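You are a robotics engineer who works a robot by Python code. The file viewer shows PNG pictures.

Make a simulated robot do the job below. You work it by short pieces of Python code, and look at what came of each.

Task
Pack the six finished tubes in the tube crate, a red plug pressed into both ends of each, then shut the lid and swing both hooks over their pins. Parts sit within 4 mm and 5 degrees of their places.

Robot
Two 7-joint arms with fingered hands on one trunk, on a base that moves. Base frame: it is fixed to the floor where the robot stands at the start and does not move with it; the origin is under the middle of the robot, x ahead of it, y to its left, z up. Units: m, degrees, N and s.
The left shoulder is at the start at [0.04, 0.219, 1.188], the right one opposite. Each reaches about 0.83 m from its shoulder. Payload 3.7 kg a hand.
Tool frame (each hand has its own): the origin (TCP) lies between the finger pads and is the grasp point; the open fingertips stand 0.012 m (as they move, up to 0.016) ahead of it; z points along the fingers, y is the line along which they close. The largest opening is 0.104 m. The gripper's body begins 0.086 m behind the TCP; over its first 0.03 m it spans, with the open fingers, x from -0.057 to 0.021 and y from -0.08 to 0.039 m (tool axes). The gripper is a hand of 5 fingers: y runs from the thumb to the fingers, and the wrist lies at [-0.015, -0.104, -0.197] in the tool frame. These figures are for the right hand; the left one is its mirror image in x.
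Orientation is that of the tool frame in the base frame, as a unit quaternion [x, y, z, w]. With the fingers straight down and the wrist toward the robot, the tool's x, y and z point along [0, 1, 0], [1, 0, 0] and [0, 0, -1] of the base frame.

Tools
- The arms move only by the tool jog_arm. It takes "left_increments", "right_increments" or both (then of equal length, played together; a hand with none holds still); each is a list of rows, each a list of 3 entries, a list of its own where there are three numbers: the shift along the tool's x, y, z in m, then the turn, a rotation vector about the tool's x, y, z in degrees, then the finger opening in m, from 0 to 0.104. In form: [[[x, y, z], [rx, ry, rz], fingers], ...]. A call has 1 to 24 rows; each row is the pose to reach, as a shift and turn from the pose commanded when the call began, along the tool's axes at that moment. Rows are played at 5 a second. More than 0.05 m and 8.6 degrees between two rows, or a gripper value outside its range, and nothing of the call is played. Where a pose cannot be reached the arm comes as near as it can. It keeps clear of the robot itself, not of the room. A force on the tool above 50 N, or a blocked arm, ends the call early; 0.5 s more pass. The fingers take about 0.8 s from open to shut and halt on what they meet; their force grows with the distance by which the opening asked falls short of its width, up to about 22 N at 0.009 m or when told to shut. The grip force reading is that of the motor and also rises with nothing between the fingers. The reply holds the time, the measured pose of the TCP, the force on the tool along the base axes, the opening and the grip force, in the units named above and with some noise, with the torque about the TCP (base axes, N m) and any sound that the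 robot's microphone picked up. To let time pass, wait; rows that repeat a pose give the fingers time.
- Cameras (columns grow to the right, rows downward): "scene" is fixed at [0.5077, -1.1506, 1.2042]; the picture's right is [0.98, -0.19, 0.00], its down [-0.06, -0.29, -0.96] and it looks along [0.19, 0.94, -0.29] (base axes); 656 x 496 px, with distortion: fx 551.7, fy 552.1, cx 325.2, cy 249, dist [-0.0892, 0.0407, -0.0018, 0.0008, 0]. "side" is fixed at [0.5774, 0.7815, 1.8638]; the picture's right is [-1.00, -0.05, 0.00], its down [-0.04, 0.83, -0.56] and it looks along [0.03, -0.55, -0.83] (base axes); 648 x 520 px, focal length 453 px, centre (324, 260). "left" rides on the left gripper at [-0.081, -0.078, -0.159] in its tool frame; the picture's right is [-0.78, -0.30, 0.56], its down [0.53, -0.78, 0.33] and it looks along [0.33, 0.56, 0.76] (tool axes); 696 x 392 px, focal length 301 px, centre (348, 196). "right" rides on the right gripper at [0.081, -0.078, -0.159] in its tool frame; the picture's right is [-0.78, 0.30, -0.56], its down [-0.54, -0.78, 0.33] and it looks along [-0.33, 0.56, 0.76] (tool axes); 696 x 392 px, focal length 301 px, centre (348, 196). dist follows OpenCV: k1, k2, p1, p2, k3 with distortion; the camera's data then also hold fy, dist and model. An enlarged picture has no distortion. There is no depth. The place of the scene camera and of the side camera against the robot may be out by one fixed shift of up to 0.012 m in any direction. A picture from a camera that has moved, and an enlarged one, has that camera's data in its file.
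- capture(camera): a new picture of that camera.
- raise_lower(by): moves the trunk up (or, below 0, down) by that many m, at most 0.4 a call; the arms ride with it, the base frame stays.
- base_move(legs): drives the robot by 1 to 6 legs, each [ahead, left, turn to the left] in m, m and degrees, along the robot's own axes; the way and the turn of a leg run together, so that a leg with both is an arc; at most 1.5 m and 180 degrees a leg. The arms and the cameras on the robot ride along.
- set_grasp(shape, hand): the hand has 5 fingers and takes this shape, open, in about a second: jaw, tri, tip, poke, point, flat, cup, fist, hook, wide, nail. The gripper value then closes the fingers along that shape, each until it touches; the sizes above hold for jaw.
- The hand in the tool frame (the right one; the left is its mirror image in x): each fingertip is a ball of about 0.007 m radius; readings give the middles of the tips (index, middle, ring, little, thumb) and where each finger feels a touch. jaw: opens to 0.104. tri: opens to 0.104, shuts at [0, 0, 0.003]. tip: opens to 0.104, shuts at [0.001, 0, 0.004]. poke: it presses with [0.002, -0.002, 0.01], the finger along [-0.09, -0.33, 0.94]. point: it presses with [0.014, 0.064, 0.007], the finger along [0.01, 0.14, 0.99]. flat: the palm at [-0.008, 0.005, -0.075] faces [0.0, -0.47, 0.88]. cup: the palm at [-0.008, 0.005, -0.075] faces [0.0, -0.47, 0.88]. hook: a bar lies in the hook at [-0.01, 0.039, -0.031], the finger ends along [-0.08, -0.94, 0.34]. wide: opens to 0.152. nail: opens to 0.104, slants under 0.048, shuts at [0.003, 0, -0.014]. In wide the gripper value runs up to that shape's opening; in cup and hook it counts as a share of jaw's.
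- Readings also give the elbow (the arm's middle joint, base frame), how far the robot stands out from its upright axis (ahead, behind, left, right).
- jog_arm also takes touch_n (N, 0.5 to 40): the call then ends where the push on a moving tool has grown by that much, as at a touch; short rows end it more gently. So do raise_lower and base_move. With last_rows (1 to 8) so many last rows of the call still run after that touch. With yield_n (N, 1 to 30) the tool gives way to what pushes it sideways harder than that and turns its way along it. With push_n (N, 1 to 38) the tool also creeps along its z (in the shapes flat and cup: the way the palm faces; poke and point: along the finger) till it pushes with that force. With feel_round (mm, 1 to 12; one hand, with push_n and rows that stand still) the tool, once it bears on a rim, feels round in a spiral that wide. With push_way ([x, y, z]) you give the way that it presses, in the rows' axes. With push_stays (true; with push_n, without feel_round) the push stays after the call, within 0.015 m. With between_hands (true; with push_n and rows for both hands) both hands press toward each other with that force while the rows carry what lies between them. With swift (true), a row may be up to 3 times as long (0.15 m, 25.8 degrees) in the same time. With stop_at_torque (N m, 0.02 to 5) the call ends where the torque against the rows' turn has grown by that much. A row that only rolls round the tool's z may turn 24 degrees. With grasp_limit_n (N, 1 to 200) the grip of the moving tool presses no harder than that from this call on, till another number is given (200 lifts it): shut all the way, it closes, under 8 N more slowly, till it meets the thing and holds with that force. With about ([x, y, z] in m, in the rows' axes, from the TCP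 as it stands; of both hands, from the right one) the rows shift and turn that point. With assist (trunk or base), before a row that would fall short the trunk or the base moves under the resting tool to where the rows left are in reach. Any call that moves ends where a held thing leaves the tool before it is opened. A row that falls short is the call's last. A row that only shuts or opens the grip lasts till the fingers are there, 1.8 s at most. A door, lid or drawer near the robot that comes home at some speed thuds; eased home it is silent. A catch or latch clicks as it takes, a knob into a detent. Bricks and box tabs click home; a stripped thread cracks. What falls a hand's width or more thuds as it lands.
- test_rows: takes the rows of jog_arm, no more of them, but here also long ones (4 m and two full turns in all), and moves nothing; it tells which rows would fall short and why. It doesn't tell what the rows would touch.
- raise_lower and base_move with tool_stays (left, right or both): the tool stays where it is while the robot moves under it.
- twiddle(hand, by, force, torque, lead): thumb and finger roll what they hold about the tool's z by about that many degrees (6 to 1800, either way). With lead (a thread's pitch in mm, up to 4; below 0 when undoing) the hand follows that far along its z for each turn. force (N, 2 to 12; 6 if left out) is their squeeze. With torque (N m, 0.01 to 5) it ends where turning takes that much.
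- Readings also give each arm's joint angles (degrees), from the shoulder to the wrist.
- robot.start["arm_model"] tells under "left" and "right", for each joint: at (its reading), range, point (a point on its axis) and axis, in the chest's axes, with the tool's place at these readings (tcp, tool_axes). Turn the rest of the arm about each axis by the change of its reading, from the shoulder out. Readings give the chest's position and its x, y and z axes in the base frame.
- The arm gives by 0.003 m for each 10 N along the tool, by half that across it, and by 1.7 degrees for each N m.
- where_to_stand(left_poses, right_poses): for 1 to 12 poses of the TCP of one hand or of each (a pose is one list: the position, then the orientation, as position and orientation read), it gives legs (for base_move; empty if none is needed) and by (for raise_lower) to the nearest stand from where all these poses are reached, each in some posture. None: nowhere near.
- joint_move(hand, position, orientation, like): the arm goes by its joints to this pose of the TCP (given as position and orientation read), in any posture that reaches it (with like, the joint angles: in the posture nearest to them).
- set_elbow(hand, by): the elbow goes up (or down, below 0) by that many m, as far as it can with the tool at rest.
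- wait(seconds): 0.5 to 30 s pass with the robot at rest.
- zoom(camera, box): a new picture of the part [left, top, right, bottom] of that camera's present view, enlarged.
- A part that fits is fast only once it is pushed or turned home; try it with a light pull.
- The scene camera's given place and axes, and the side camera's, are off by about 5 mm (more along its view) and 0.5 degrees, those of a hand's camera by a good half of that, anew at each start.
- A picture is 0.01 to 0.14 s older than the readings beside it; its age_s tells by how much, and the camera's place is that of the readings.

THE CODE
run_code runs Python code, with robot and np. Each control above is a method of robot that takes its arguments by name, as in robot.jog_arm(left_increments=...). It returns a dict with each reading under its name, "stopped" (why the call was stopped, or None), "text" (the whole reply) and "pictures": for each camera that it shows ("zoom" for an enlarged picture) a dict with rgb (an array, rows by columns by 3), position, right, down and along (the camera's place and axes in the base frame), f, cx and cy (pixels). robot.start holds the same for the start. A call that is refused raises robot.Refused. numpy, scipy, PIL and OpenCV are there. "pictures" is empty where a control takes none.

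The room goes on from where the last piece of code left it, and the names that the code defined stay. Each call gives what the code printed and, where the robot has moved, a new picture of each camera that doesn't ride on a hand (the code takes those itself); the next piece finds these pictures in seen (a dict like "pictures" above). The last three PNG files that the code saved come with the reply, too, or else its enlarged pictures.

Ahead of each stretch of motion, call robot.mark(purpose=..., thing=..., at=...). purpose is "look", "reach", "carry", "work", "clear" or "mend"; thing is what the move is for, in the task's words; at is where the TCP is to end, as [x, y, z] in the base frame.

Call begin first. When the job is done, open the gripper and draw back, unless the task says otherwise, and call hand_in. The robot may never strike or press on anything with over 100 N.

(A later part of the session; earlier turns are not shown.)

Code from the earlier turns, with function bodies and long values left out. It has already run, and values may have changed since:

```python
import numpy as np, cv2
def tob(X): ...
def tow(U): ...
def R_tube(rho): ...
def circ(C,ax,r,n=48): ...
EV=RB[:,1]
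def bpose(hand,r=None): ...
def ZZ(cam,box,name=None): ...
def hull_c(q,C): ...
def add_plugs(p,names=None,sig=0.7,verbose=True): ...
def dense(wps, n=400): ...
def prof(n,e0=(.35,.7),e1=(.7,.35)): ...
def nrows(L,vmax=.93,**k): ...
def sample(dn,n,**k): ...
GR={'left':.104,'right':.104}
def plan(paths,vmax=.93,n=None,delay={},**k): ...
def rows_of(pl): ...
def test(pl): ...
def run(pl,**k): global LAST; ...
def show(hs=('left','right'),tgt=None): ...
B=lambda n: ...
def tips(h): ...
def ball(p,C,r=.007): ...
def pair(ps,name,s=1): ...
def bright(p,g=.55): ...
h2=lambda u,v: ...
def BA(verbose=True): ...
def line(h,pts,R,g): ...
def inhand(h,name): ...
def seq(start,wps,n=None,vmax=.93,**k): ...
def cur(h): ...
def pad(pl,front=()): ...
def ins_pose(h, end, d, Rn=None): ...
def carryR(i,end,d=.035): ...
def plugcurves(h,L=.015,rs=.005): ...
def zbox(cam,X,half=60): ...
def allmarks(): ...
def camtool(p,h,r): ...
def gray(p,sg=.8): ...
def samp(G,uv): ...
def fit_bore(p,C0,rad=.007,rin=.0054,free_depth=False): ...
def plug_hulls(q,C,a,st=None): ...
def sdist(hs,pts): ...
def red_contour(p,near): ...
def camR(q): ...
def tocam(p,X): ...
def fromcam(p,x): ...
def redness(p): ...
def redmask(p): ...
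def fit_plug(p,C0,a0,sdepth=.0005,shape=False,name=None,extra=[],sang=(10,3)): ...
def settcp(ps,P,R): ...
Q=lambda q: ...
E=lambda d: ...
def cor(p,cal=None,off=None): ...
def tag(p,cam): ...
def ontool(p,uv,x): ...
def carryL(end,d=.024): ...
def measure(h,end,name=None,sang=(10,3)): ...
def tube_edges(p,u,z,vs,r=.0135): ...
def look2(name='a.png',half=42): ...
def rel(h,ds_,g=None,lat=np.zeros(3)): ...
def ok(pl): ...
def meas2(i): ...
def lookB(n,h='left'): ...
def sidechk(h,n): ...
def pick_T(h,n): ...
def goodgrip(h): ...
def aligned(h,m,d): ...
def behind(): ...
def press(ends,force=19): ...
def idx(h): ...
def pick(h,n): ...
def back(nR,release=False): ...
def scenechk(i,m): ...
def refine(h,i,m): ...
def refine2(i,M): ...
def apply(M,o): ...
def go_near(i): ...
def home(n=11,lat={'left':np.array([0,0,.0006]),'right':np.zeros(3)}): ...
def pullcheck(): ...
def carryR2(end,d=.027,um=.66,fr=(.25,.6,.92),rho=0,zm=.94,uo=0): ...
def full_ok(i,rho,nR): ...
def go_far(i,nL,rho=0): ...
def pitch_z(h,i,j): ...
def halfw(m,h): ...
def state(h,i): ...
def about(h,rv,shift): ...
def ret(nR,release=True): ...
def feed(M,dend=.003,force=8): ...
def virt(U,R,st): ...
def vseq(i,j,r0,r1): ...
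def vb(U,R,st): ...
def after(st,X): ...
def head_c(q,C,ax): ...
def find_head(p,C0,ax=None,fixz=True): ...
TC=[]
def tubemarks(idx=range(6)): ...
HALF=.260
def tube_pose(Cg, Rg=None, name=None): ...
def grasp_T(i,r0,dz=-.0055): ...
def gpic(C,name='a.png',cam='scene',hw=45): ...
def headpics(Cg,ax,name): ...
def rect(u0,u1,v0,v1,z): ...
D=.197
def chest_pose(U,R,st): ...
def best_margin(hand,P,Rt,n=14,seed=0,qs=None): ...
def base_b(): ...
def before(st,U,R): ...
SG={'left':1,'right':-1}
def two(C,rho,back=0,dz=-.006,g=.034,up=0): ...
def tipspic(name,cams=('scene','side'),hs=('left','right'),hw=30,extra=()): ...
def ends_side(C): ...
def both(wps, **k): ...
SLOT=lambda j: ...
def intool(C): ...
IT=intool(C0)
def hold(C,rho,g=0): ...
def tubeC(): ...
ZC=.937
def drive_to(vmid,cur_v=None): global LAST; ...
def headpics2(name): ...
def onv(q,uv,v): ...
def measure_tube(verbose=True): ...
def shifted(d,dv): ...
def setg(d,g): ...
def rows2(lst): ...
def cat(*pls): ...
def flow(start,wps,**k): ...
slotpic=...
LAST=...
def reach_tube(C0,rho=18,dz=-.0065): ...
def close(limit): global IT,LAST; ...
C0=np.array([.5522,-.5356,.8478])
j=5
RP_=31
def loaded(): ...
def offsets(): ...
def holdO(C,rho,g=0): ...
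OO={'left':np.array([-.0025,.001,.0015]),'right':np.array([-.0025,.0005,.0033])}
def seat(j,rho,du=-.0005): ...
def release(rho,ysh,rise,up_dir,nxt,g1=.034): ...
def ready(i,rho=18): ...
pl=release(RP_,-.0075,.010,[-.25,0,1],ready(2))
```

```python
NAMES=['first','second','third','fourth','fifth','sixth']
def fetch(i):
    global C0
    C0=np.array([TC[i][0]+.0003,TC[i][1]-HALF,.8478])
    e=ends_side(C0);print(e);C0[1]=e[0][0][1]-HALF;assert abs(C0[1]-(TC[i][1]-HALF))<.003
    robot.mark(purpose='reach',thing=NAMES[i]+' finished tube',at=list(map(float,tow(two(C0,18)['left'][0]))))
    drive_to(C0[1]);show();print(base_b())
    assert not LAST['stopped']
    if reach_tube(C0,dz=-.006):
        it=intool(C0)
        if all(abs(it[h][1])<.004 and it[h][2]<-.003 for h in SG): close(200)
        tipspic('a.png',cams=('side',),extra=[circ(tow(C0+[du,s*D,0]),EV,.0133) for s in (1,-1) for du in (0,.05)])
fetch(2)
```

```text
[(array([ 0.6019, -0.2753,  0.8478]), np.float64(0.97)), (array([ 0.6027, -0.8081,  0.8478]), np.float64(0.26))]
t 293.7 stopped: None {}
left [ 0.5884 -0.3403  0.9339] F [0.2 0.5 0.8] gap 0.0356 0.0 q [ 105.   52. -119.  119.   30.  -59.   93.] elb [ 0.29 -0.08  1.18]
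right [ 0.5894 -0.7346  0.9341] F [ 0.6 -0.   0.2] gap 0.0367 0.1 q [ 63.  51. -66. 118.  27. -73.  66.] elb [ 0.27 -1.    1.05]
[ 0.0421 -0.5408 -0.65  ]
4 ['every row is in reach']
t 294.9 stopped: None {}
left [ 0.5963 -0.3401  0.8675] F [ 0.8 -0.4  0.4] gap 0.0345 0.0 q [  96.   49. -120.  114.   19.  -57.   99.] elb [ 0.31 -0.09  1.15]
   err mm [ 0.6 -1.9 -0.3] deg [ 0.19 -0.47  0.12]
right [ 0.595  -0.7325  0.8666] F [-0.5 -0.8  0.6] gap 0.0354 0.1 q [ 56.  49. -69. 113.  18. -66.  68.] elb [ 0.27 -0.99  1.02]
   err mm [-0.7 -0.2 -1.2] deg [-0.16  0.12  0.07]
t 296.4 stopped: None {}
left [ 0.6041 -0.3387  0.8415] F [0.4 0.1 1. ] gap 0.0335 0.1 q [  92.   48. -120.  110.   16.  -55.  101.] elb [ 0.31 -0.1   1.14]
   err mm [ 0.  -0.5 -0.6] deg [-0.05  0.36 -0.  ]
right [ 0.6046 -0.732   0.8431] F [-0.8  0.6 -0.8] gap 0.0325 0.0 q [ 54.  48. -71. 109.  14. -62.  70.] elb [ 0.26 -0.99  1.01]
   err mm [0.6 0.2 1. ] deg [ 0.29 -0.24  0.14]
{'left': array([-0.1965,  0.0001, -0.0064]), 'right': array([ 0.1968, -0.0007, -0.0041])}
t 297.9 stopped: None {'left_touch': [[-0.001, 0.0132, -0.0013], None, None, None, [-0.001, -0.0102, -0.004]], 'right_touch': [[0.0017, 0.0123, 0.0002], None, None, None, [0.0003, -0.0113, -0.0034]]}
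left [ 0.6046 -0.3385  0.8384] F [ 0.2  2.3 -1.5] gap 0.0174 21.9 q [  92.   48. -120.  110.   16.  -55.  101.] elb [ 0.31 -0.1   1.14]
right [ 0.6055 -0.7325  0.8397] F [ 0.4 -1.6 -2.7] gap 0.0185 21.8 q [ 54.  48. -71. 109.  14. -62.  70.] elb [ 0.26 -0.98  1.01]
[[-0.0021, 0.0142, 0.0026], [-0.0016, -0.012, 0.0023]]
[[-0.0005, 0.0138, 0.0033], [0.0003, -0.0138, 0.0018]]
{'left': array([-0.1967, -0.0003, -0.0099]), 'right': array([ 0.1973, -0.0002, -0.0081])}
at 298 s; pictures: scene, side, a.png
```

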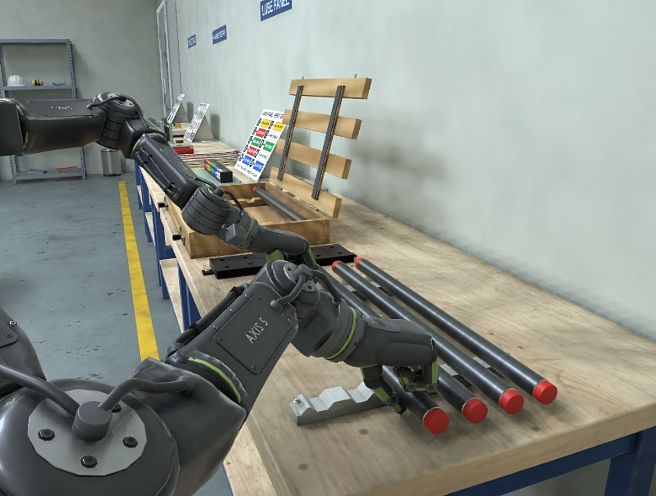

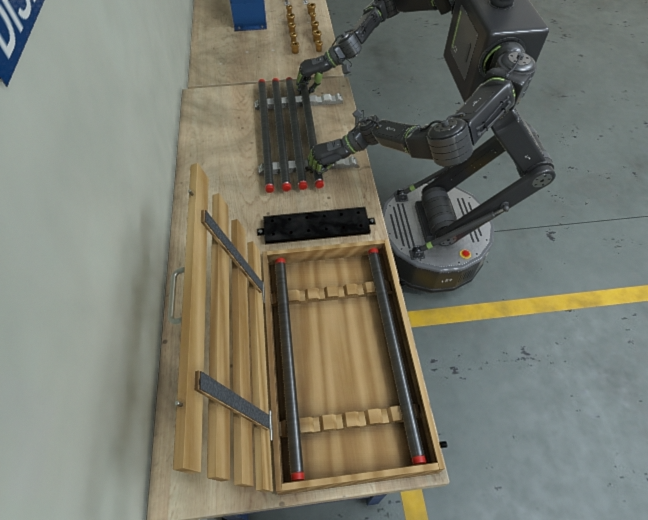

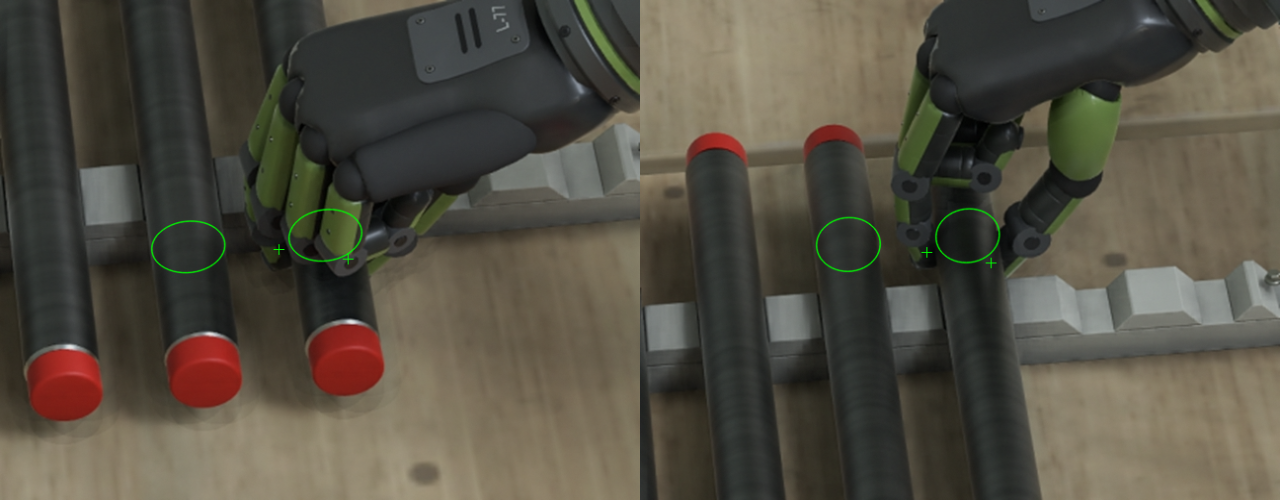

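```python
def carry(i,j,rho):
    global OO
    robot.mark(purpose='carry',thing=NAMES[i]+' finished tube, to its notches in the tube crate',at=list(map(float,tow(hold(SLOT(j),rho)['left'][0]))))
    ut=SLOT(j)[0]+.003;du=ut-C0[0]
    pl=both([hold(C0+[-.002,0,.035],18),hold(C0+[.3*du,0,.076],(18+rho)/2),hold([ut,C0[1],ZC],rho)],e0=(.2,.45,.75),vmax=.8)
    assert ok(pl)
    run(pl);show(tgt=pl)
    for h in SG: print(np.array(LAST[h+'_fingertips'])[[0,4]].tolist())
    assert loaded()
    drive_to(.2606);show();print(base_b());assert loaded()
    headpics2('b.png');OO=offsets()
    assert all(np.abs(OO[h]).max()<.007 for h in SG)
    pl=both([holdO(SLOT(j)+[0,0,.05],rho),holdO(SLOT(j)+[0,0,.019],rho)],n=5)
    assert ok(pl)
    run(pl);show(tgt=pl);print({h:tubeC()[h]+OO[h] for h in SG});headpics2('a.png')
j=4;RP_=16
carry(2,j,RP_)
```

```text
7 ['every row is in reach']
t 299.8 stopped: None {'left_touch': [[-0.0024, 0.0127, -0.0024], None, None, None, [-0.0015, -0.0105, -0.0042]], 'right_touch': [[0.0012, 0.0128, -0.0013], None, None, None, [0.0003, -0.0106, -0.0034]]}
left [ 0.6964 -0.3384  0.931 ] F [ 0.9  1.7 -9.5] gap 0.0164 22.0 q [ 105.   40. -119.   92.   44.  -45.   81.] elb [ 0.33 -0.13  1.19]
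   err mm [1.9 0.1 3.5] deg [ 0.02 -0.08 -0.1 ]
right [ 0.6931 -0.7335  0.9312] F [-0.6 -1.4 -9.5] gap 0.0183 22.1 q [ 69.  40. -67.  92.  33. -64.  54.] elb [ 0.32 -0.95  1.05]
   err mm [-0.8 -1.   1.9] deg [ 0.16  0.   -0.49]
[[-0.0021, 0.0142, 0.0026], [-0.0016, -0.012, 0.0023]]
[[0.0011, 0.0149, 0.0031], [0.0003, -0.0138, 0.0018]]
t 304.2 stopped: None {'left_touch': [[-0.0027, 0.0131, -0.0002], None, None, None, [-0.0024, -0.0104, -0.0043]], 'right_touch': [[0.0009, 0.0125, -0.0015], None, None, None, [-0.0002, -0.0107, -0.0025]]}
left [0.6872 0.4749 0.9313] F [-0.7  2.9 -9.8] gap 0.0166 22.0 q [ 105.   40. -119.   92.   43.  -45.   82.] elb [0.32 0.68 1.19]
right [0.6907 0.0809 0.9322] F [ -0.1  -1.8 -10.3] gap 0.0183 21.9 q [ 69.  40. -67.  92.  33. -64.  54.] elb [ 0.32 -0.14  1.05]
[0.0393 0.2654 0.35  ]
tube middle [0.6866 0.2782 0.9407] axis [-0.0105  0.9999  0.0021]
ends [0.6835 0.5399 0.9419] [0.6889 0.0199 0.9426] areas 0.98 1.03
{'left': array([0. , 1.7, 1.2]), 'right': array([-0.1,  1.7,  2.6])}
5 ['every row is in reach']
t 305.7 stopped: None {'left_touch': [[-0.0031, 0.0133, -0.0019], None, None, None, [-0.0033, -0.0112, -0.0038]], 'right_touch': [[0.0007, 0.0116, -0.0015], None, None, None, [0.0009, -0.0113, -0.0024]]}
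left [0.6908 0.4562 0.8666] F [  0.    1.9 -10.9] gap 0.0166 21.9 q [  96.   36. -118.   88.   34.  -43.   88.] elb [0.34 0.66 1.15]
   err mm [-0.7 -0.4 -1.2] deg [ 0.17 -0.08 -0.  ]
right [0.6917 0.0598 0.865 ] F [ -0.3  -1.6 -10.8] gap 0.0184 22.0 q [ 62.  40. -68.  89.  28. -57.  56.] elb [ 0.31 -0.14  1.02]
   err mm [ 0.7 -2.8 -3.2] deg [-0.04  0.17 -0.1 ]
{'left': array([0.6878, 0.4579, 0.8773]), 'right': array([0.6892, 0.0616, 0.8753])}
tube middle [0.6888 0.2583 0.8741] axis [-0.0038  1.      0.0084]
at 306 s; pictures: scene, side, b.png, a.png
```

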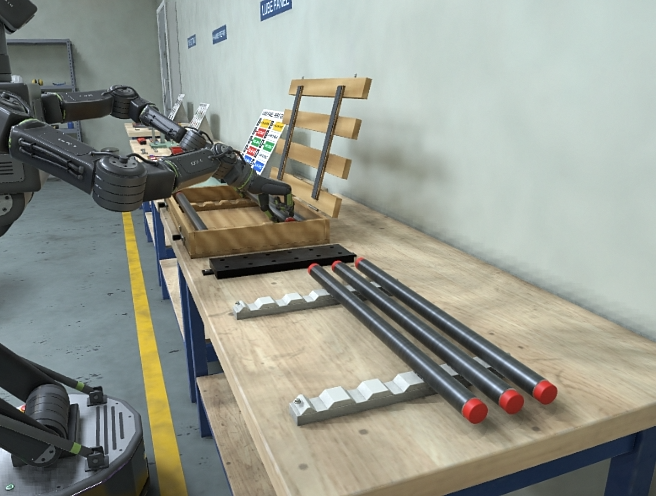

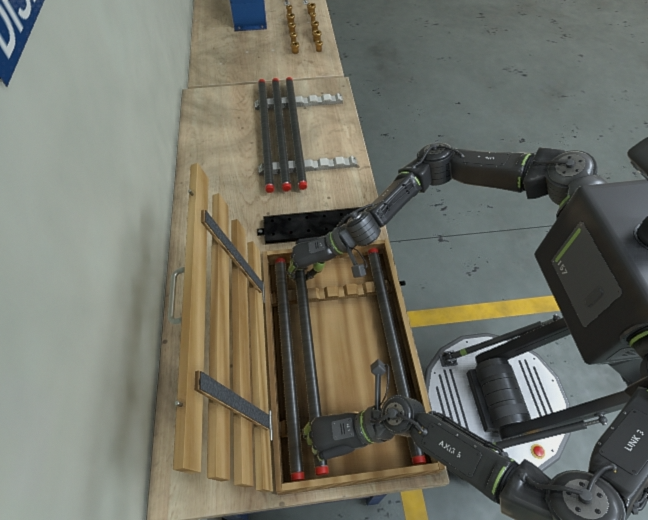

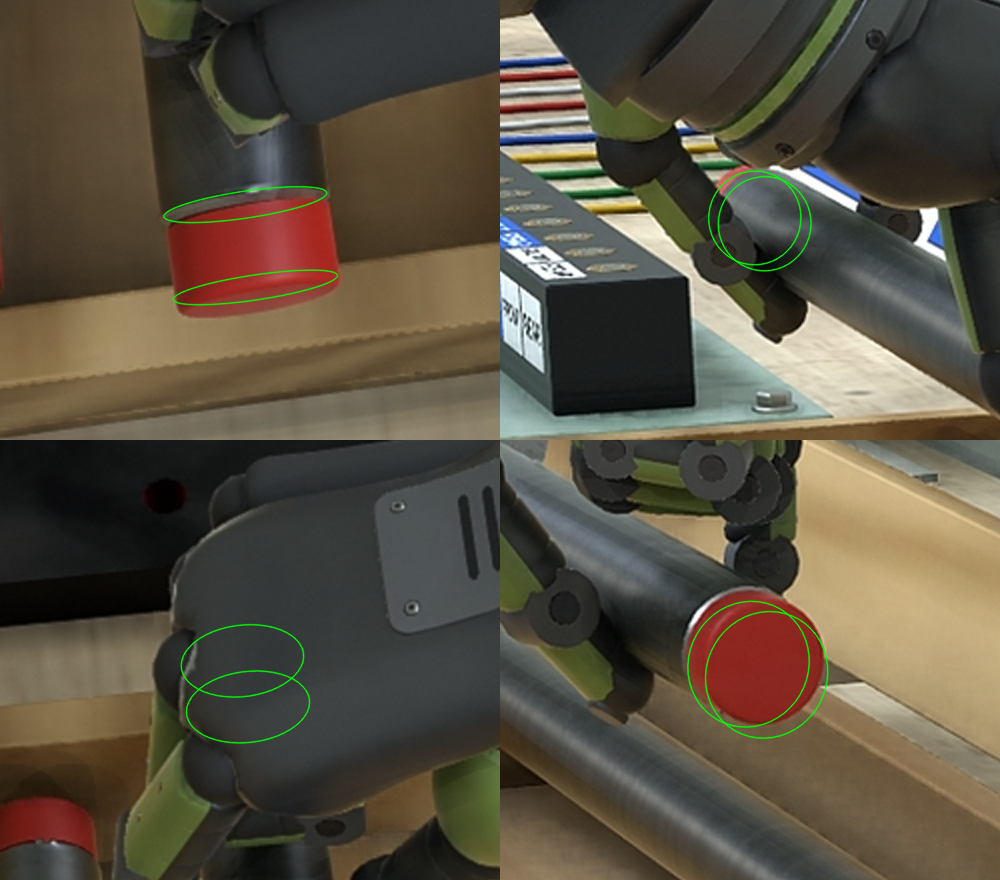

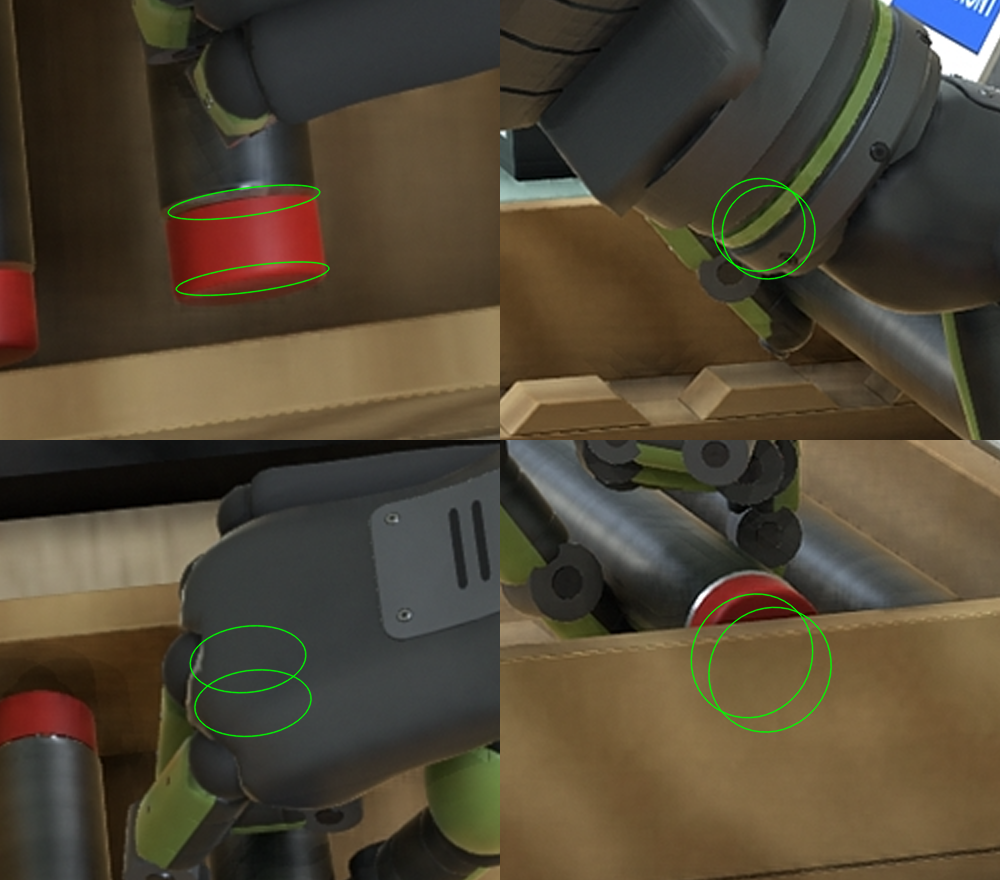

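```python
OO['right'][2]=.004;OO['left'][2]=.002
def put(i,j,rho,ysh,updir,nxt):
    seat(j,rho,0)
    tc=tubeC();print([round(tob(LAST[h+'_wrist_force'])[2],1) for h in SG])
    assert all(abs((tc[h]+OO[h]-SLOT(j))[0])<.004 and (tc[h]+OO[h]-SLOT(j))[2]<.0045 for h in SG)
    N=nxt();pl=release(rho,ysh,.010,updir,N)
    robot.mark(purpose='clear',thing=NAMES[i]+' finished tube',at=list(map(float,tow(N['left'][0]))))
    assert ok(pl)
    run(pl);show(tgt=pl);slotpic([j],'a.png');print(ends_side(SLOT(j)))
put(2,4,RP_,-.003,[-.15,0,1],lambda:ready(3))
```

```text
t 307.1 stopped: None {'left_touch': [[-0.0033, 0.0126, -0.0031], None, None, None, [-0.0036, -0.0114, -0.0063]], 'right_touch': [[0.0009, 0.0131, -0.0019], None, None, None, [0.0007, -0.0096, -0.0037]]}
left [0.6917 0.4574 0.8494] F [-2.1  3.7 -7.8] gap 0.0165 22.2 q [  93.   36. -118.   86.   31.  -42.   90.] elb [0.34 0.66 1.14]
   err mm [0.3 0.7 4.4] deg [ 0.07 -0.16  0.07]
right [0.6919 0.063  0.8501] F [-0.1 -3.4 -6.6] gap 0.0183 22.2 q [ 60.  40. -68.  88.  25. -55.  57.] elb [ 0.31 -0.14  1.02]
   err mm [0.9 0.3 5.3] deg [ 0.07 -0.32 -0.09]
{'left': array([0.6887, 0.459 , 0.8609]), 'right': array([0.6893, 0.0647, 0.8618])}
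[np.float64(-7.8), np.float64(-6.6)]
10 ['every row is in reach']
t 309.6 stopped: None {}
left [0.6404 0.4573 0.9341] F [-0.5  0.4  0.4] gap 0.0378 0.1 q [ 104.   44. -118.  105.   35.  -52.   89.] elb [0.31 0.69 1.19]
   err mm [ 0.1  0.1 -0.8] deg [-0.25 -0.1  -0.04]
right [0.6386 0.0646 0.932 ] F [0.  0.6 0.2] gap 0.033 0.0 q [ 64.  47. -65. 106.  29. -68.  60.] elb [ 0.29 -0.17  1.05]
   err mm [-1.7  1.4 -2.9] deg [0.1  0.19 0.02]
[(array([0.688 , 0.5209, 0.8595]), np.float64(1.06)), (array([ 0.6883, -0.007 ,  0.8595]), np.float64(0.51))]
at 310 s; pictures: scene, side, a.png
```

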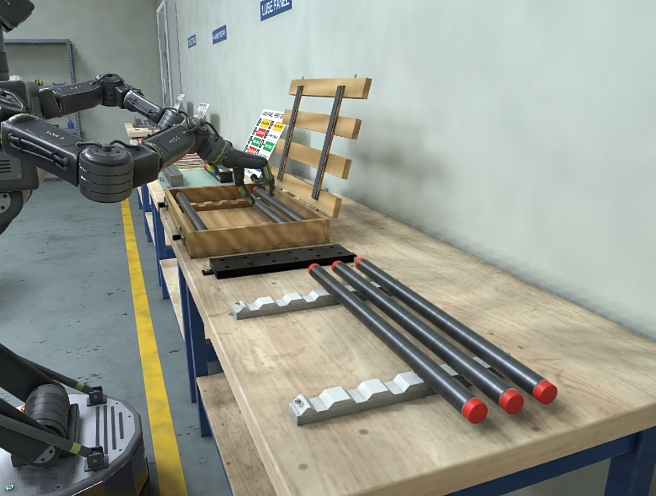

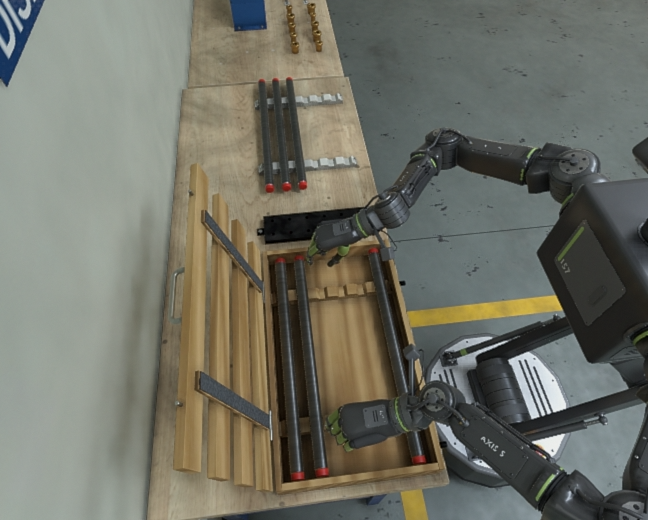

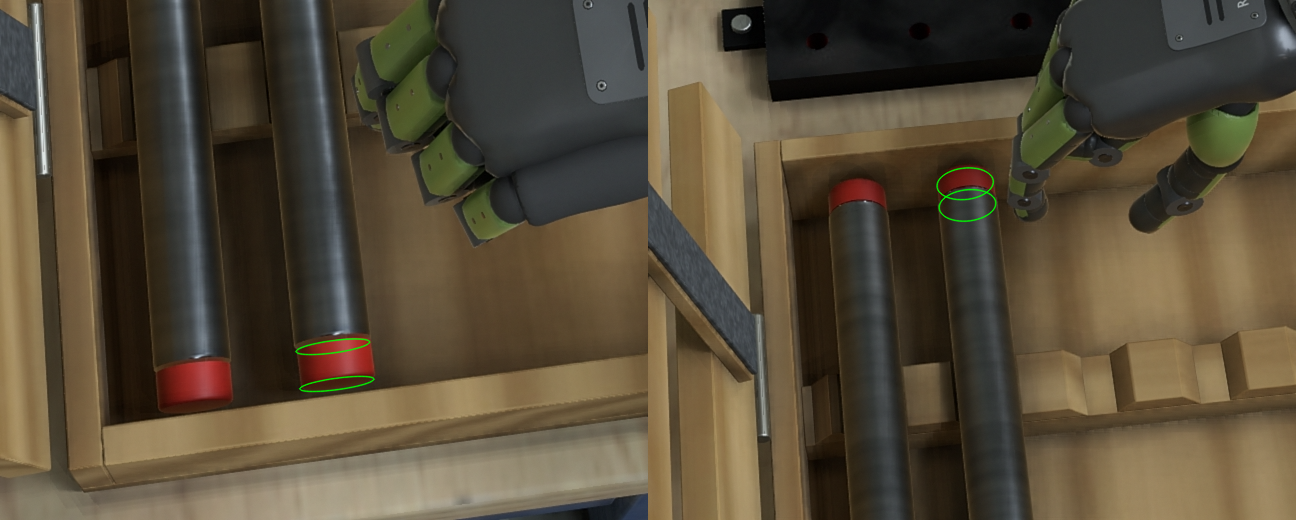

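```python
fetch(3)
assert GR['left']==0 and all(IT[h][2]<-.006 and LAST[h+'_finger_gap']<.021 for h in SG)
j=3;RP_=16
carry(3,j,RP_)
```

```text
[(array([ 0.6523, -0.2755,  0.8478]), np.float64(0.97)), (array([ 0.6529, -0.8079,  0.8478]), np.float64(0.26))]
t 314.3 stopped: None {}
left [ 0.6443 -0.3435  0.9327] F [ 0.   0.6 -0.2] gap 0.0378 0.0 q [ 104.   44. -118.  105.   35.  -52.   89.] elb [ 0.32 -0.11  1.19]
right [ 0.6439 -0.7361  0.9338] F [-0.2  0.4  0.9] gap 0.033 0.1 q [ 64.  47. -65. 106.  29. -68.  60.] elb [ 0.29 -0.97  1.05]
[ 0.0408 -0.5381  0.05  ]
4 ['every row is in reach']
t 315.4 stopped: None {}
left [ 0.6471 -0.3398  0.8689] F [-0.  -0.7 -1. ] gap 0.0365 0.0 q [  94.   43. -118.  101.   24.  -50.   96.] elb [ 0.32 -0.11  1.15]
   err mm [ 1.  -1.3  1.1] deg [-0.21  0.06 -0.19]
right [ 0.6452 -0.7337  0.8671] F [ 0.7  0.3 -0.3] gap 0.033 0.1 q [ 56.  45. -67. 102.  20. -61.  63.] elb [ 0.29 -0.97  1.02]
   err mm [-0.9 -1.2 -0.7] deg [-0.07 -0.12 -0.17]
t 317.0 stopped: None {}
left [ 0.653  -0.3389  0.8417] F [ 0.3  0.  -0.6] gap 0.0327 0.1 q [  90.   41. -117.   97.   20.  -48.   97.] elb [ 0.33 -0.12  1.13]
   err mm [-1.4 -0.4 -0.4] deg [-0.02 -0.05  0.09]
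right [ 0.6545 -0.7335  0.8411] F [-0.4  0.5 -0.8] gap 0.0321 0.0 q [ 55.  44. -67.  98.  18. -57.  63.] elb [ 0.28 -0.96  1.01]
   err mm [-0. -1. -1.] deg [-0.19  0.12  0.23]
{'left': array([-0.1966,  0.0012, -0.006 ]), 'right': array([ 0.1979,  0.0012, -0.0073])}
t 318.5 stopped: None {'left_touch': [[-0.0026, 0.0129, -0.0025], None, None, None, [-0.0013, -0.0108, -0.005]], 'right_touch': [[0.0013, 0.011, -0.0026], None, None, None, [0.0003, -0.0125, -0.005]]}
left [ 0.6539 -0.3379  0.8373] F [-0.4  1.4 -3.7] gap 0.0164 22.3 q [  90.   42. -118.   97.   20.  -48.   98.] elb [ 0.33 -0.12  1.13]
right [ 0.6556 -0.7341  0.8374] F [ 0.9 -1.  -2.3] gap 0.0134 21.9 q [ 54.  44. -67.  98.  17. -57.  64.] elb [ 0.28 -0.96  1.01]
[[-0.0019, 0.0143, 0.003], [-0.0007, -0.0116, 0.0025]]
[[0.0009, 0.0112, 0.0032], [-0.0004, -0.0127, 0.0018]]
{'left': array([-0.1975,  0.0012, -0.0109]), 'right': array([ 0.1986,  0.001 , -0.0109])}
5 ['every row is in reach']
t 320.0 stopped: None {'left_touch': [[-0.0031, 0.0131, -0.0018], None, None, None, [-0.0015, -0.01, -0.0046]], 'right_touch': [[0.0006, 0.0104, -0.0026], None, None, None, [0.0002, -0.0127, -0.0059]]}
left [ 0.6426 -0.3387  0.9294] F [ 0.2  3.6 -8.9] gap 0.0155 22.5 q [ 105.   44. -119.  105.   38.  -52.   88.] elb [ 0.31 -0.11  1.19]
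   err mm [-0.7 -0.8  3.2] deg [ 0.39 -0.19  0.12]
right [ 0.6426 -0.734   0.9294] F [-1.1 -3.  -9.4] gap 0.0134 22.0 q [ 65.  46. -65. 105.  31. -69.  58.] elb [ 0.3  -0.97  1.05]
   err mm [-1.   0.   3.2] deg [-0.01 -0.08  0.06]
[[-0.0019, 0.0143, 0.003], [-0.0013, -0.0119, 0.0008]]
[[0.0009, 0.0112, 0.0032], [-0.0004, -0.0127, 0.0018]]
t 324.7 stopped: None {'left_touch': [[-0.0034, 0.0128, -0.003], None, None, None, [-0.0025, -0.0107, -0.0055]], 'right_touch': [[0.0004, 0.0115, -0.0036], None, None, None, [0.0011, -0.0107, -0.0059]]}
left [0.6404 0.4604 0.9305] F [  0.    3.6 -10.6] gap 0.0154 22.0 q [ 106.   44. -119.  105.   38.  -52.   87.] elb [0.31 0.69 1.19]
right [0.6406 0.0642 0.9296] F [-0.7 -4.  -9.3] gap 0.0139 21.7 q [ 65.  47. -65. 105.  31. -69.  58.] elb [ 0.29 -0.17  1.05]
[0.0376 0.264  0.15  ]
tube middle [0.6386 0.2628 0.94  ] axis [-0.      1.      0.0022]
ends [0.637  0.5234 0.9411] [0.636  0.0034 0.9415] areas 0.99 1.04
{'left': array([-1.7,  0.6, -0.2]), 'right': array([-2.4,  0.7,  1.1])}
5 ['every row is in reach']
t 326.2 stopped: None {'left_touch': [[-0.0034, 0.0126, -0.0033], None, None, None, [-0.0037, -0.0097, -0.0058]], 'right_touch': [[0.0011, 0.0125, -0.0032], None, None, None, [0.0019, -0.0107, -0.0057]]}
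left [0.6408 0.4588 0.8666] F [-0.4  3.4 -9.9] gap 0.015 22.5 q [  97.   43. -119.  102.   28.  -50.   93.] elb [0.32 0.69 1.15]
   err mm [-1.2  0.3 -1.3] deg [0.01 0.08 0.07]
right [0.6422 0.0625 0.8674] F [-0.2 -3.3 -9. ] gap 0.0139 21.5 q [ 58.  46. -67. 102.  24. -63.  61.] elb [ 0.28 -0.17  1.02]
   err mm [-0.9  0.2  0.8] deg [-0.01 -0.08  0.06]
{'left': array([0.6373, 0.4595, 0.8772]), 'right': array([0.6376, 0.0632, 0.8793])}
tube middle [0.6395 0.2612 0.8777] axis [-0.0027  1.     -0.002 ]
at 326 s; pictures: scene, side, b.png, a.png
```

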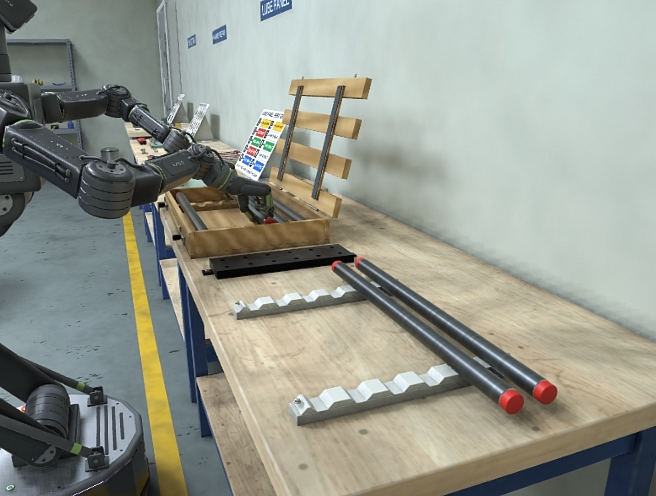

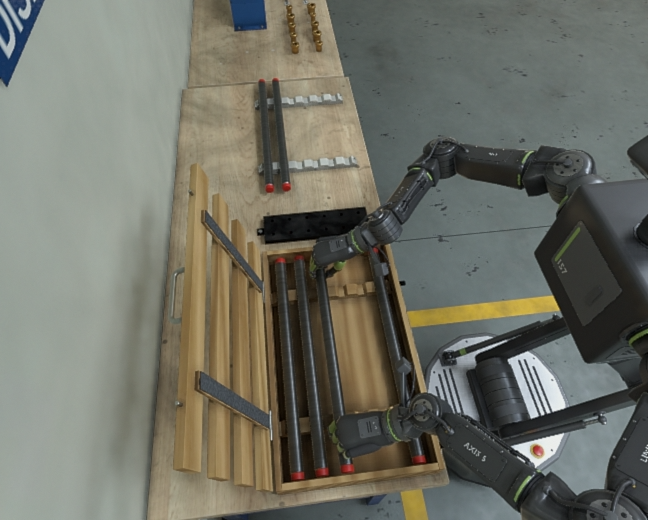

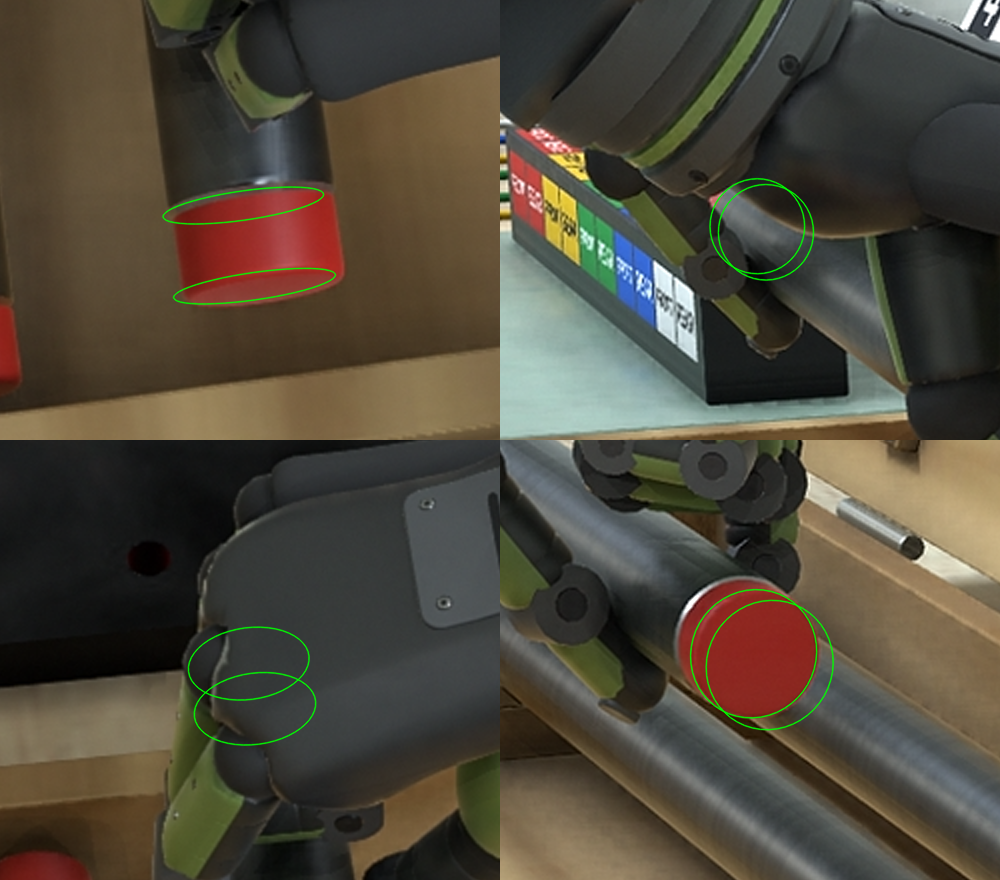

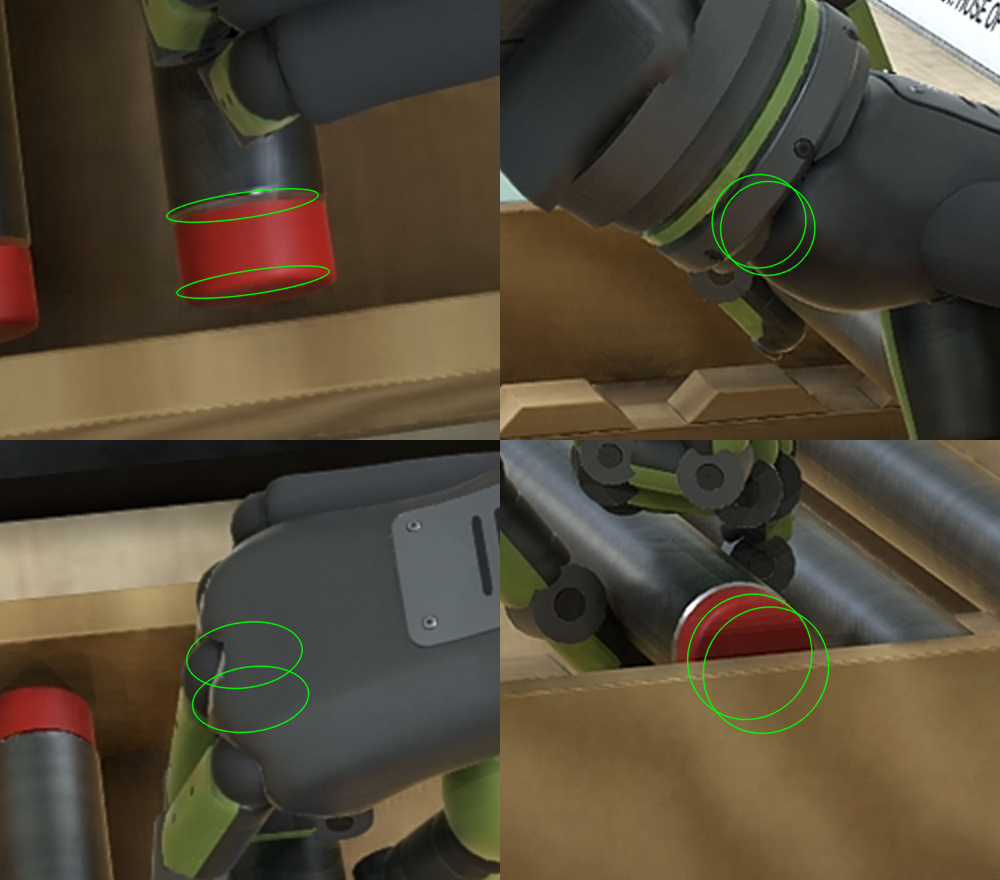

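```python
OO['right'][2]=.002;OO['left'][2]=.001;OO['left'][0]=-.0012;OO['left'][1]=OO['right'][1]=.001
put(3,3,RP_,-.003,[-.15,0,1],lambda:ready(4))
```

```text
t 327.8 stopped: None {'left_touch': [[-0.0028, 0.0117, -0.0047], None, None, None, [-0.0036, -0.011, -0.0069]], 'right_touch': [[0.0013, 0.0121, -0.0059], None, None, None, [0.002, -0.0113, -0.0047]]}
left [0.6429 0.4578 0.8466] F [-0.2  3.1 -7.5] gap 0.0155 21.6 q [  93.   42. -119.   99.   24.  -49.   96.] elb [0.32 0.68 1.14]
   err mm [ 1.3 -0.4  1.9] deg [-0.06 -0.31 -0.27]
right [0.643  0.0618 0.8454] F [-1.8 -4.1 -4.9] gap 0.0142 21.7 q [ 55.  45. -67. 100.  21. -60.  62.] elb [ 0.28 -0.17  1.01]
   err mm [-0.1 -0.2  1.7] deg [-0.12 -0.15  0.21]
{'left': array([0.6398, 0.4588, 0.8584]), 'right': array([0.6384, 0.0628, 0.8582])}
[np.float64(-7.5), np.float64(-4.9)]
11 ['every row is in reach']
t 330.5 stopped: None {}
left [0.6881 0.4554 0.9335] F [-0.1  0.2 -0.6] gap 0.0331 0.1 q [ 103.   39. -118.   93.   40.  -46.   85.] elb [0.33 0.67 1.19]
   err mm [-1.6 -1.4 -1.4] deg [-0.26  0.21  0.22]
right [0.69   0.0647 0.9324] F [-0.6  0.5  0.3] gap 0.0361 0.0 q [ 66.  41. -65.  93.  30. -63.  54.] elb [ 0.32 -0.15  1.04]
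   err mm [ 0.3  1.9 -2.5] deg [ 0.33  0.34 -0.36]
[(array([0.6371, 0.5215, 0.8595]), np.float64(1.04)), (array([ 0.6465, -0.008 ,  0.8595]), np.float64(0.12))]
at 330 s; pictures: scene, side, a.png
```

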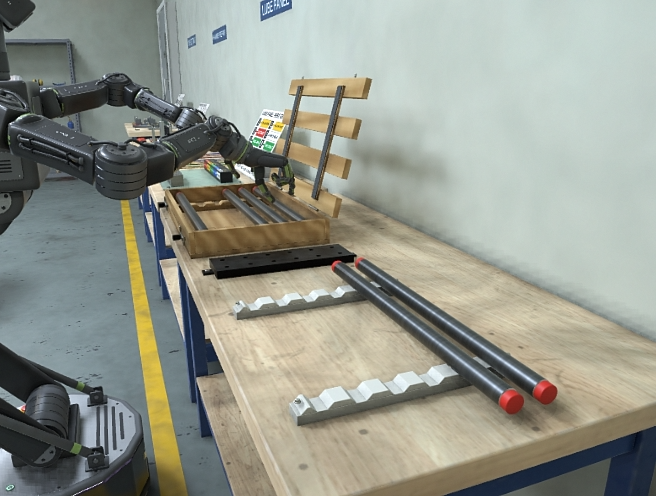

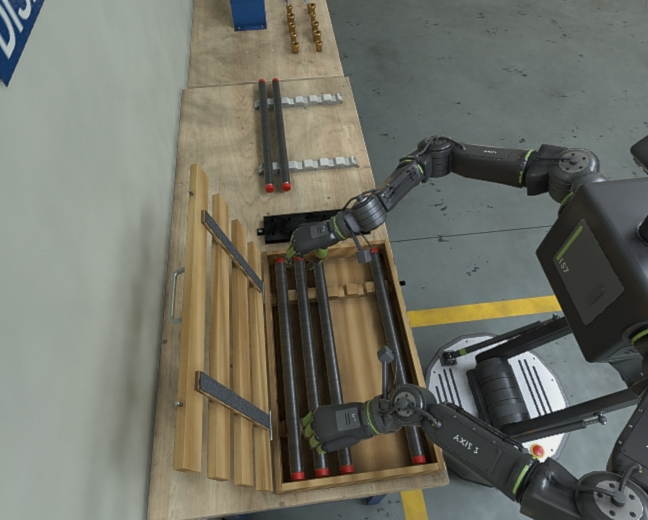

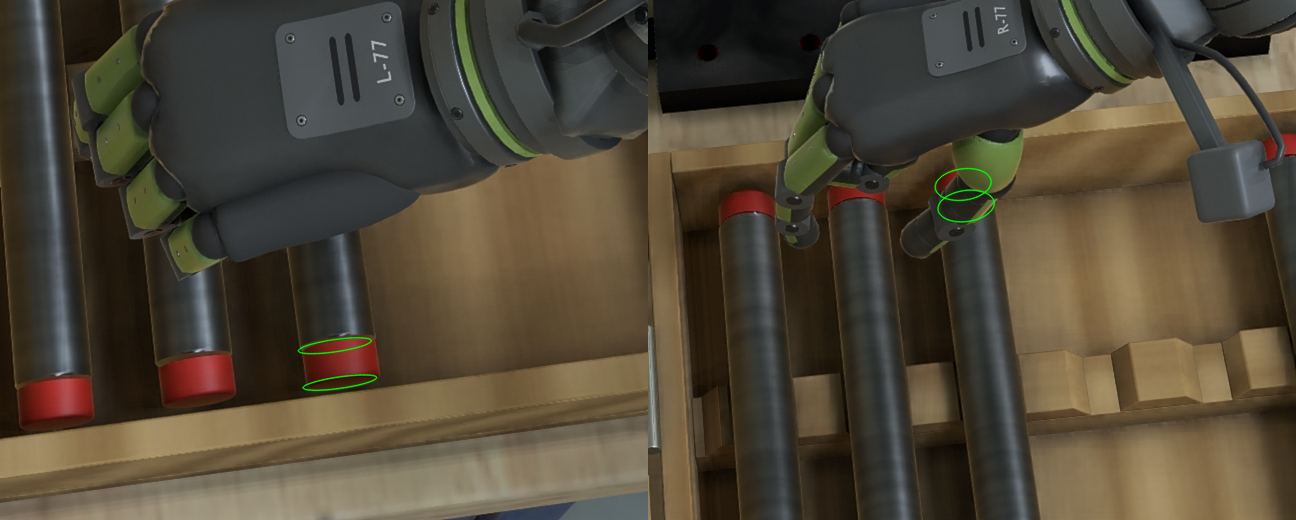

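```python
fetch(4)
assert GR['left']==0 and all(IT[h][2]<-.006 and LAST[h+'_finger_gap']<.021 for h in SG)
j=2;RP_=15
carry(4,j,RP_)
```

```text
[(array([ 0.7019, -0.2749,  0.8478]), np.float64(0.97)), (array([ 0.7025, -0.8081,  0.8478]), np.float64(0.26))]
t 334.9 stopped: None {}
left [ 0.695  -0.3504  0.9345] F [ 0.5  0.3 -0.1] gap 0.0331 0.1 q [ 103.   39. -118.   93.   40.  -46.   85.] elb [ 0.34 -0.14  1.19]
right [ 0.6961 -0.7408  0.9324] F [-0.6 -0.1 -0.2] gap 0.0361 0.0 q [ 66.  41. -65.  93.  30. -63.  54.] elb [ 0.32 -0.95  1.05]
[ 0.0458 -0.5388  0.05  ]
4 ['every row is in reach']
t 336.7 stopped: None {}
left [ 0.6945 -0.3367  0.8674] F [-0.2  0.7 -0.3] gap 0.0331 0.1 q [  94.   39. -118.   89.   28.  -43.   91.] elb [ 0.34 -0.13  1.15]
   err mm [-1.   1.2 -0.4] deg [0.1  0.19 0.02]
right [ 0.6957 -0.7312  0.8675] F [ 0.1  0.4 -0.1] gap 0.0361 0.1 q [ 60.  39. -66.  90.  22. -57.  58.] elb [ 0.31 -0.94  1.02]
   err mm [ 0.1  0.7 -0.3] deg [ 0.12 -0.07  0.27]
t 338.3 stopped: None {}
left [ 0.706  -0.3378  0.8409] F [0.1 0.8 0.8] gap 0.0324 0.0 q [  90.   37. -117.   85.   25.  -41.   92.] elb [ 0.35 -0.14  1.13]
   err mm [ 2.1  0.1 -1.2] deg [-0.09 -0.11 -0.01]
right [ 0.7044 -0.7321  0.8421] F [-1.2 -0.5 -0.2] gap 0.0352 0.1 q [ 58.  37. -66.  85.  20. -54.  58.] elb [ 0.32 -0.93  1.01]
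   err mm [ 0.5 -0.2  0. ] deg [-0.52  0.24 -0.24]
{'left': array([-0.1971, -0.0017, -0.0075]), 'right': array([ 0.1972, -0.0008, -0.0081])}
t 340.0 stopped: None {'left_touch': [[-0.0008, 0.0119, -0.0021], None, None, None, [-0.0012, -0.0119, -0.0051]], 'right_touch': [[0.0041, 0.0125, -0.0014], None, None, None, [0.0011, -0.0102, -0.0051]]}
left [ 0.7052 -0.3375  0.8381] F [-0.3  0.8 -3.3] gap 0.0146 22.6 q [  89.   37. -117.   85.   24.  -41.   93.] elb [ 0.35 -0.14  1.13]
right [ 0.7047 -0.7332  0.8364] F [ 0.3 -0.7 -3.9] gap 0.0207 21.7 q [ 57.  37. -67.  85.  20. -54.  59.] elb [ 0.32 -0.93  1.01]
[[-0.001, 0.0122, 0.0035], [0.0004, -0.0144, 0.0016]]
[[0.0036, 0.0135, 0.0023], [0.0016, -0.0123, 0.0006]]
{'left': array([-0.1974, -0.0003, -0.0102]), 'right': array([ 0.1982, -0.0002, -0.0137])}
7 ['every row is in reach']
t 341.9 stopped: None {'left_touch': [[-0.0014, 0.0118, -0.0025], None, None, None, [-0.0008, -0.0122, -0.0054]], 'right_touch': [[0.0032, 0.0118, -0.0034], None, None, None, [0.0015, -0.0098, -0.0076]]}
left [ 0.595  -0.3364  0.9313] F [  0.3  -2.4 -10.5] gap 0.0144 22.1 q [ 107.   51. -120.  116.   35.  -56.   90.] elb [ 0.29 -0.09  1.19]
   err mm [0.6 1.1 4.1] deg [-0.32 -0.3  -0.15]
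right [ 0.5946 -0.7336  0.9286] F [  0.    1.4 -10.3] gap 0.0174 21.6 q [ 61.  51. -64. 117.  29. -74.  63.] elb [ 0.28 -0.99  1.05]
   err mm [-0.7 -0.6  4.7] deg [ 0.48 -0.62  0.37]
[[-0.0009, 0.0107, 0.0028], [-0.0014, -0.0129, 0.0015]]
[[0.003, 0.0117, 0.0027], [0.0016, -0.0104, 0.0012]]
t 346.2 stopped: None {'left_touch': [[-0.0011, 0.0113, -0.0029], None, None, None, [-0.0013, -0.0119, -0.006]], 'right_touch': [[0.0025, 0.0118, -0.0042], None, None, None, [0.0032, -0.0101, -0.008]]}
left [0.5886 0.4529 0.9302] F [-0.3  0.1 -9.7] gap 0.0144 22.0 q [ 107.   51. -120.  116.   36.  -56.   90.] elb [0.28 0.7  1.19]
right [0.5879 0.0566 0.9289] F [ -0.7   1.7 -10.5] gap 0.018 22.4 q [ 61.  51. -64. 117.  30. -74.  63.] elb [ 0.27 -0.21  1.04]
[0.0376 0.2459 0.15  ]
tube middle [0.5837 0.2551 0.9421] axis [ 0.0039  1.     -0.005 ]
ends [0.5831 0.517  0.9426] [ 0.5839 -0.003   0.9444] areas 0.98 1.02
{'left': array([-2.4,  1.4,  2.8]), 'right': array([-0.3,  2.4,  2.2])}
5 ['every row is in reach']
t 347.8 stopped: None {'left_touch': [[-0.001, 0.0109, -0.0024], None, None, None, [-0.0016, -0.0118, -0.0063]], 'right_touch': [[0.0029, 0.0114, -0.0043], None, None, None, [0.0032, -0.0096, -0.0083]]}
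left [0.5936 0.4549 0.8664] F [-0.1 -0.8 -8.9] gap 0.0144 21.9 q [  98.   49. -121.  112.   24.  -54.   96.] elb [0.3  0.7  1.16]
   err mm [-0.3 -2.7  0.5] deg [ 0.26 -0.11 -0.08]
right [0.5933 0.0578 0.863 ] F [-0.1  2.  -9.8] gap 0.0179 21.7 q [ 54.  48. -66. 112.  20. -69.  66.] elb [ 0.27 -0.2   1.01]
   err mm [ 0.8 -3.2 -0.2] deg [-0.33 -0.14  0.01]
{'left': array([0.5882, 0.4562, 0.879 ]), 'right': array([0.5893, 0.0603, 0.8783])}
tube middle [0.59   0.2568 0.8751] axis [0.0027 1.     0.0002]
at 348 s; pictures: scene, side, b.png, a.png
```

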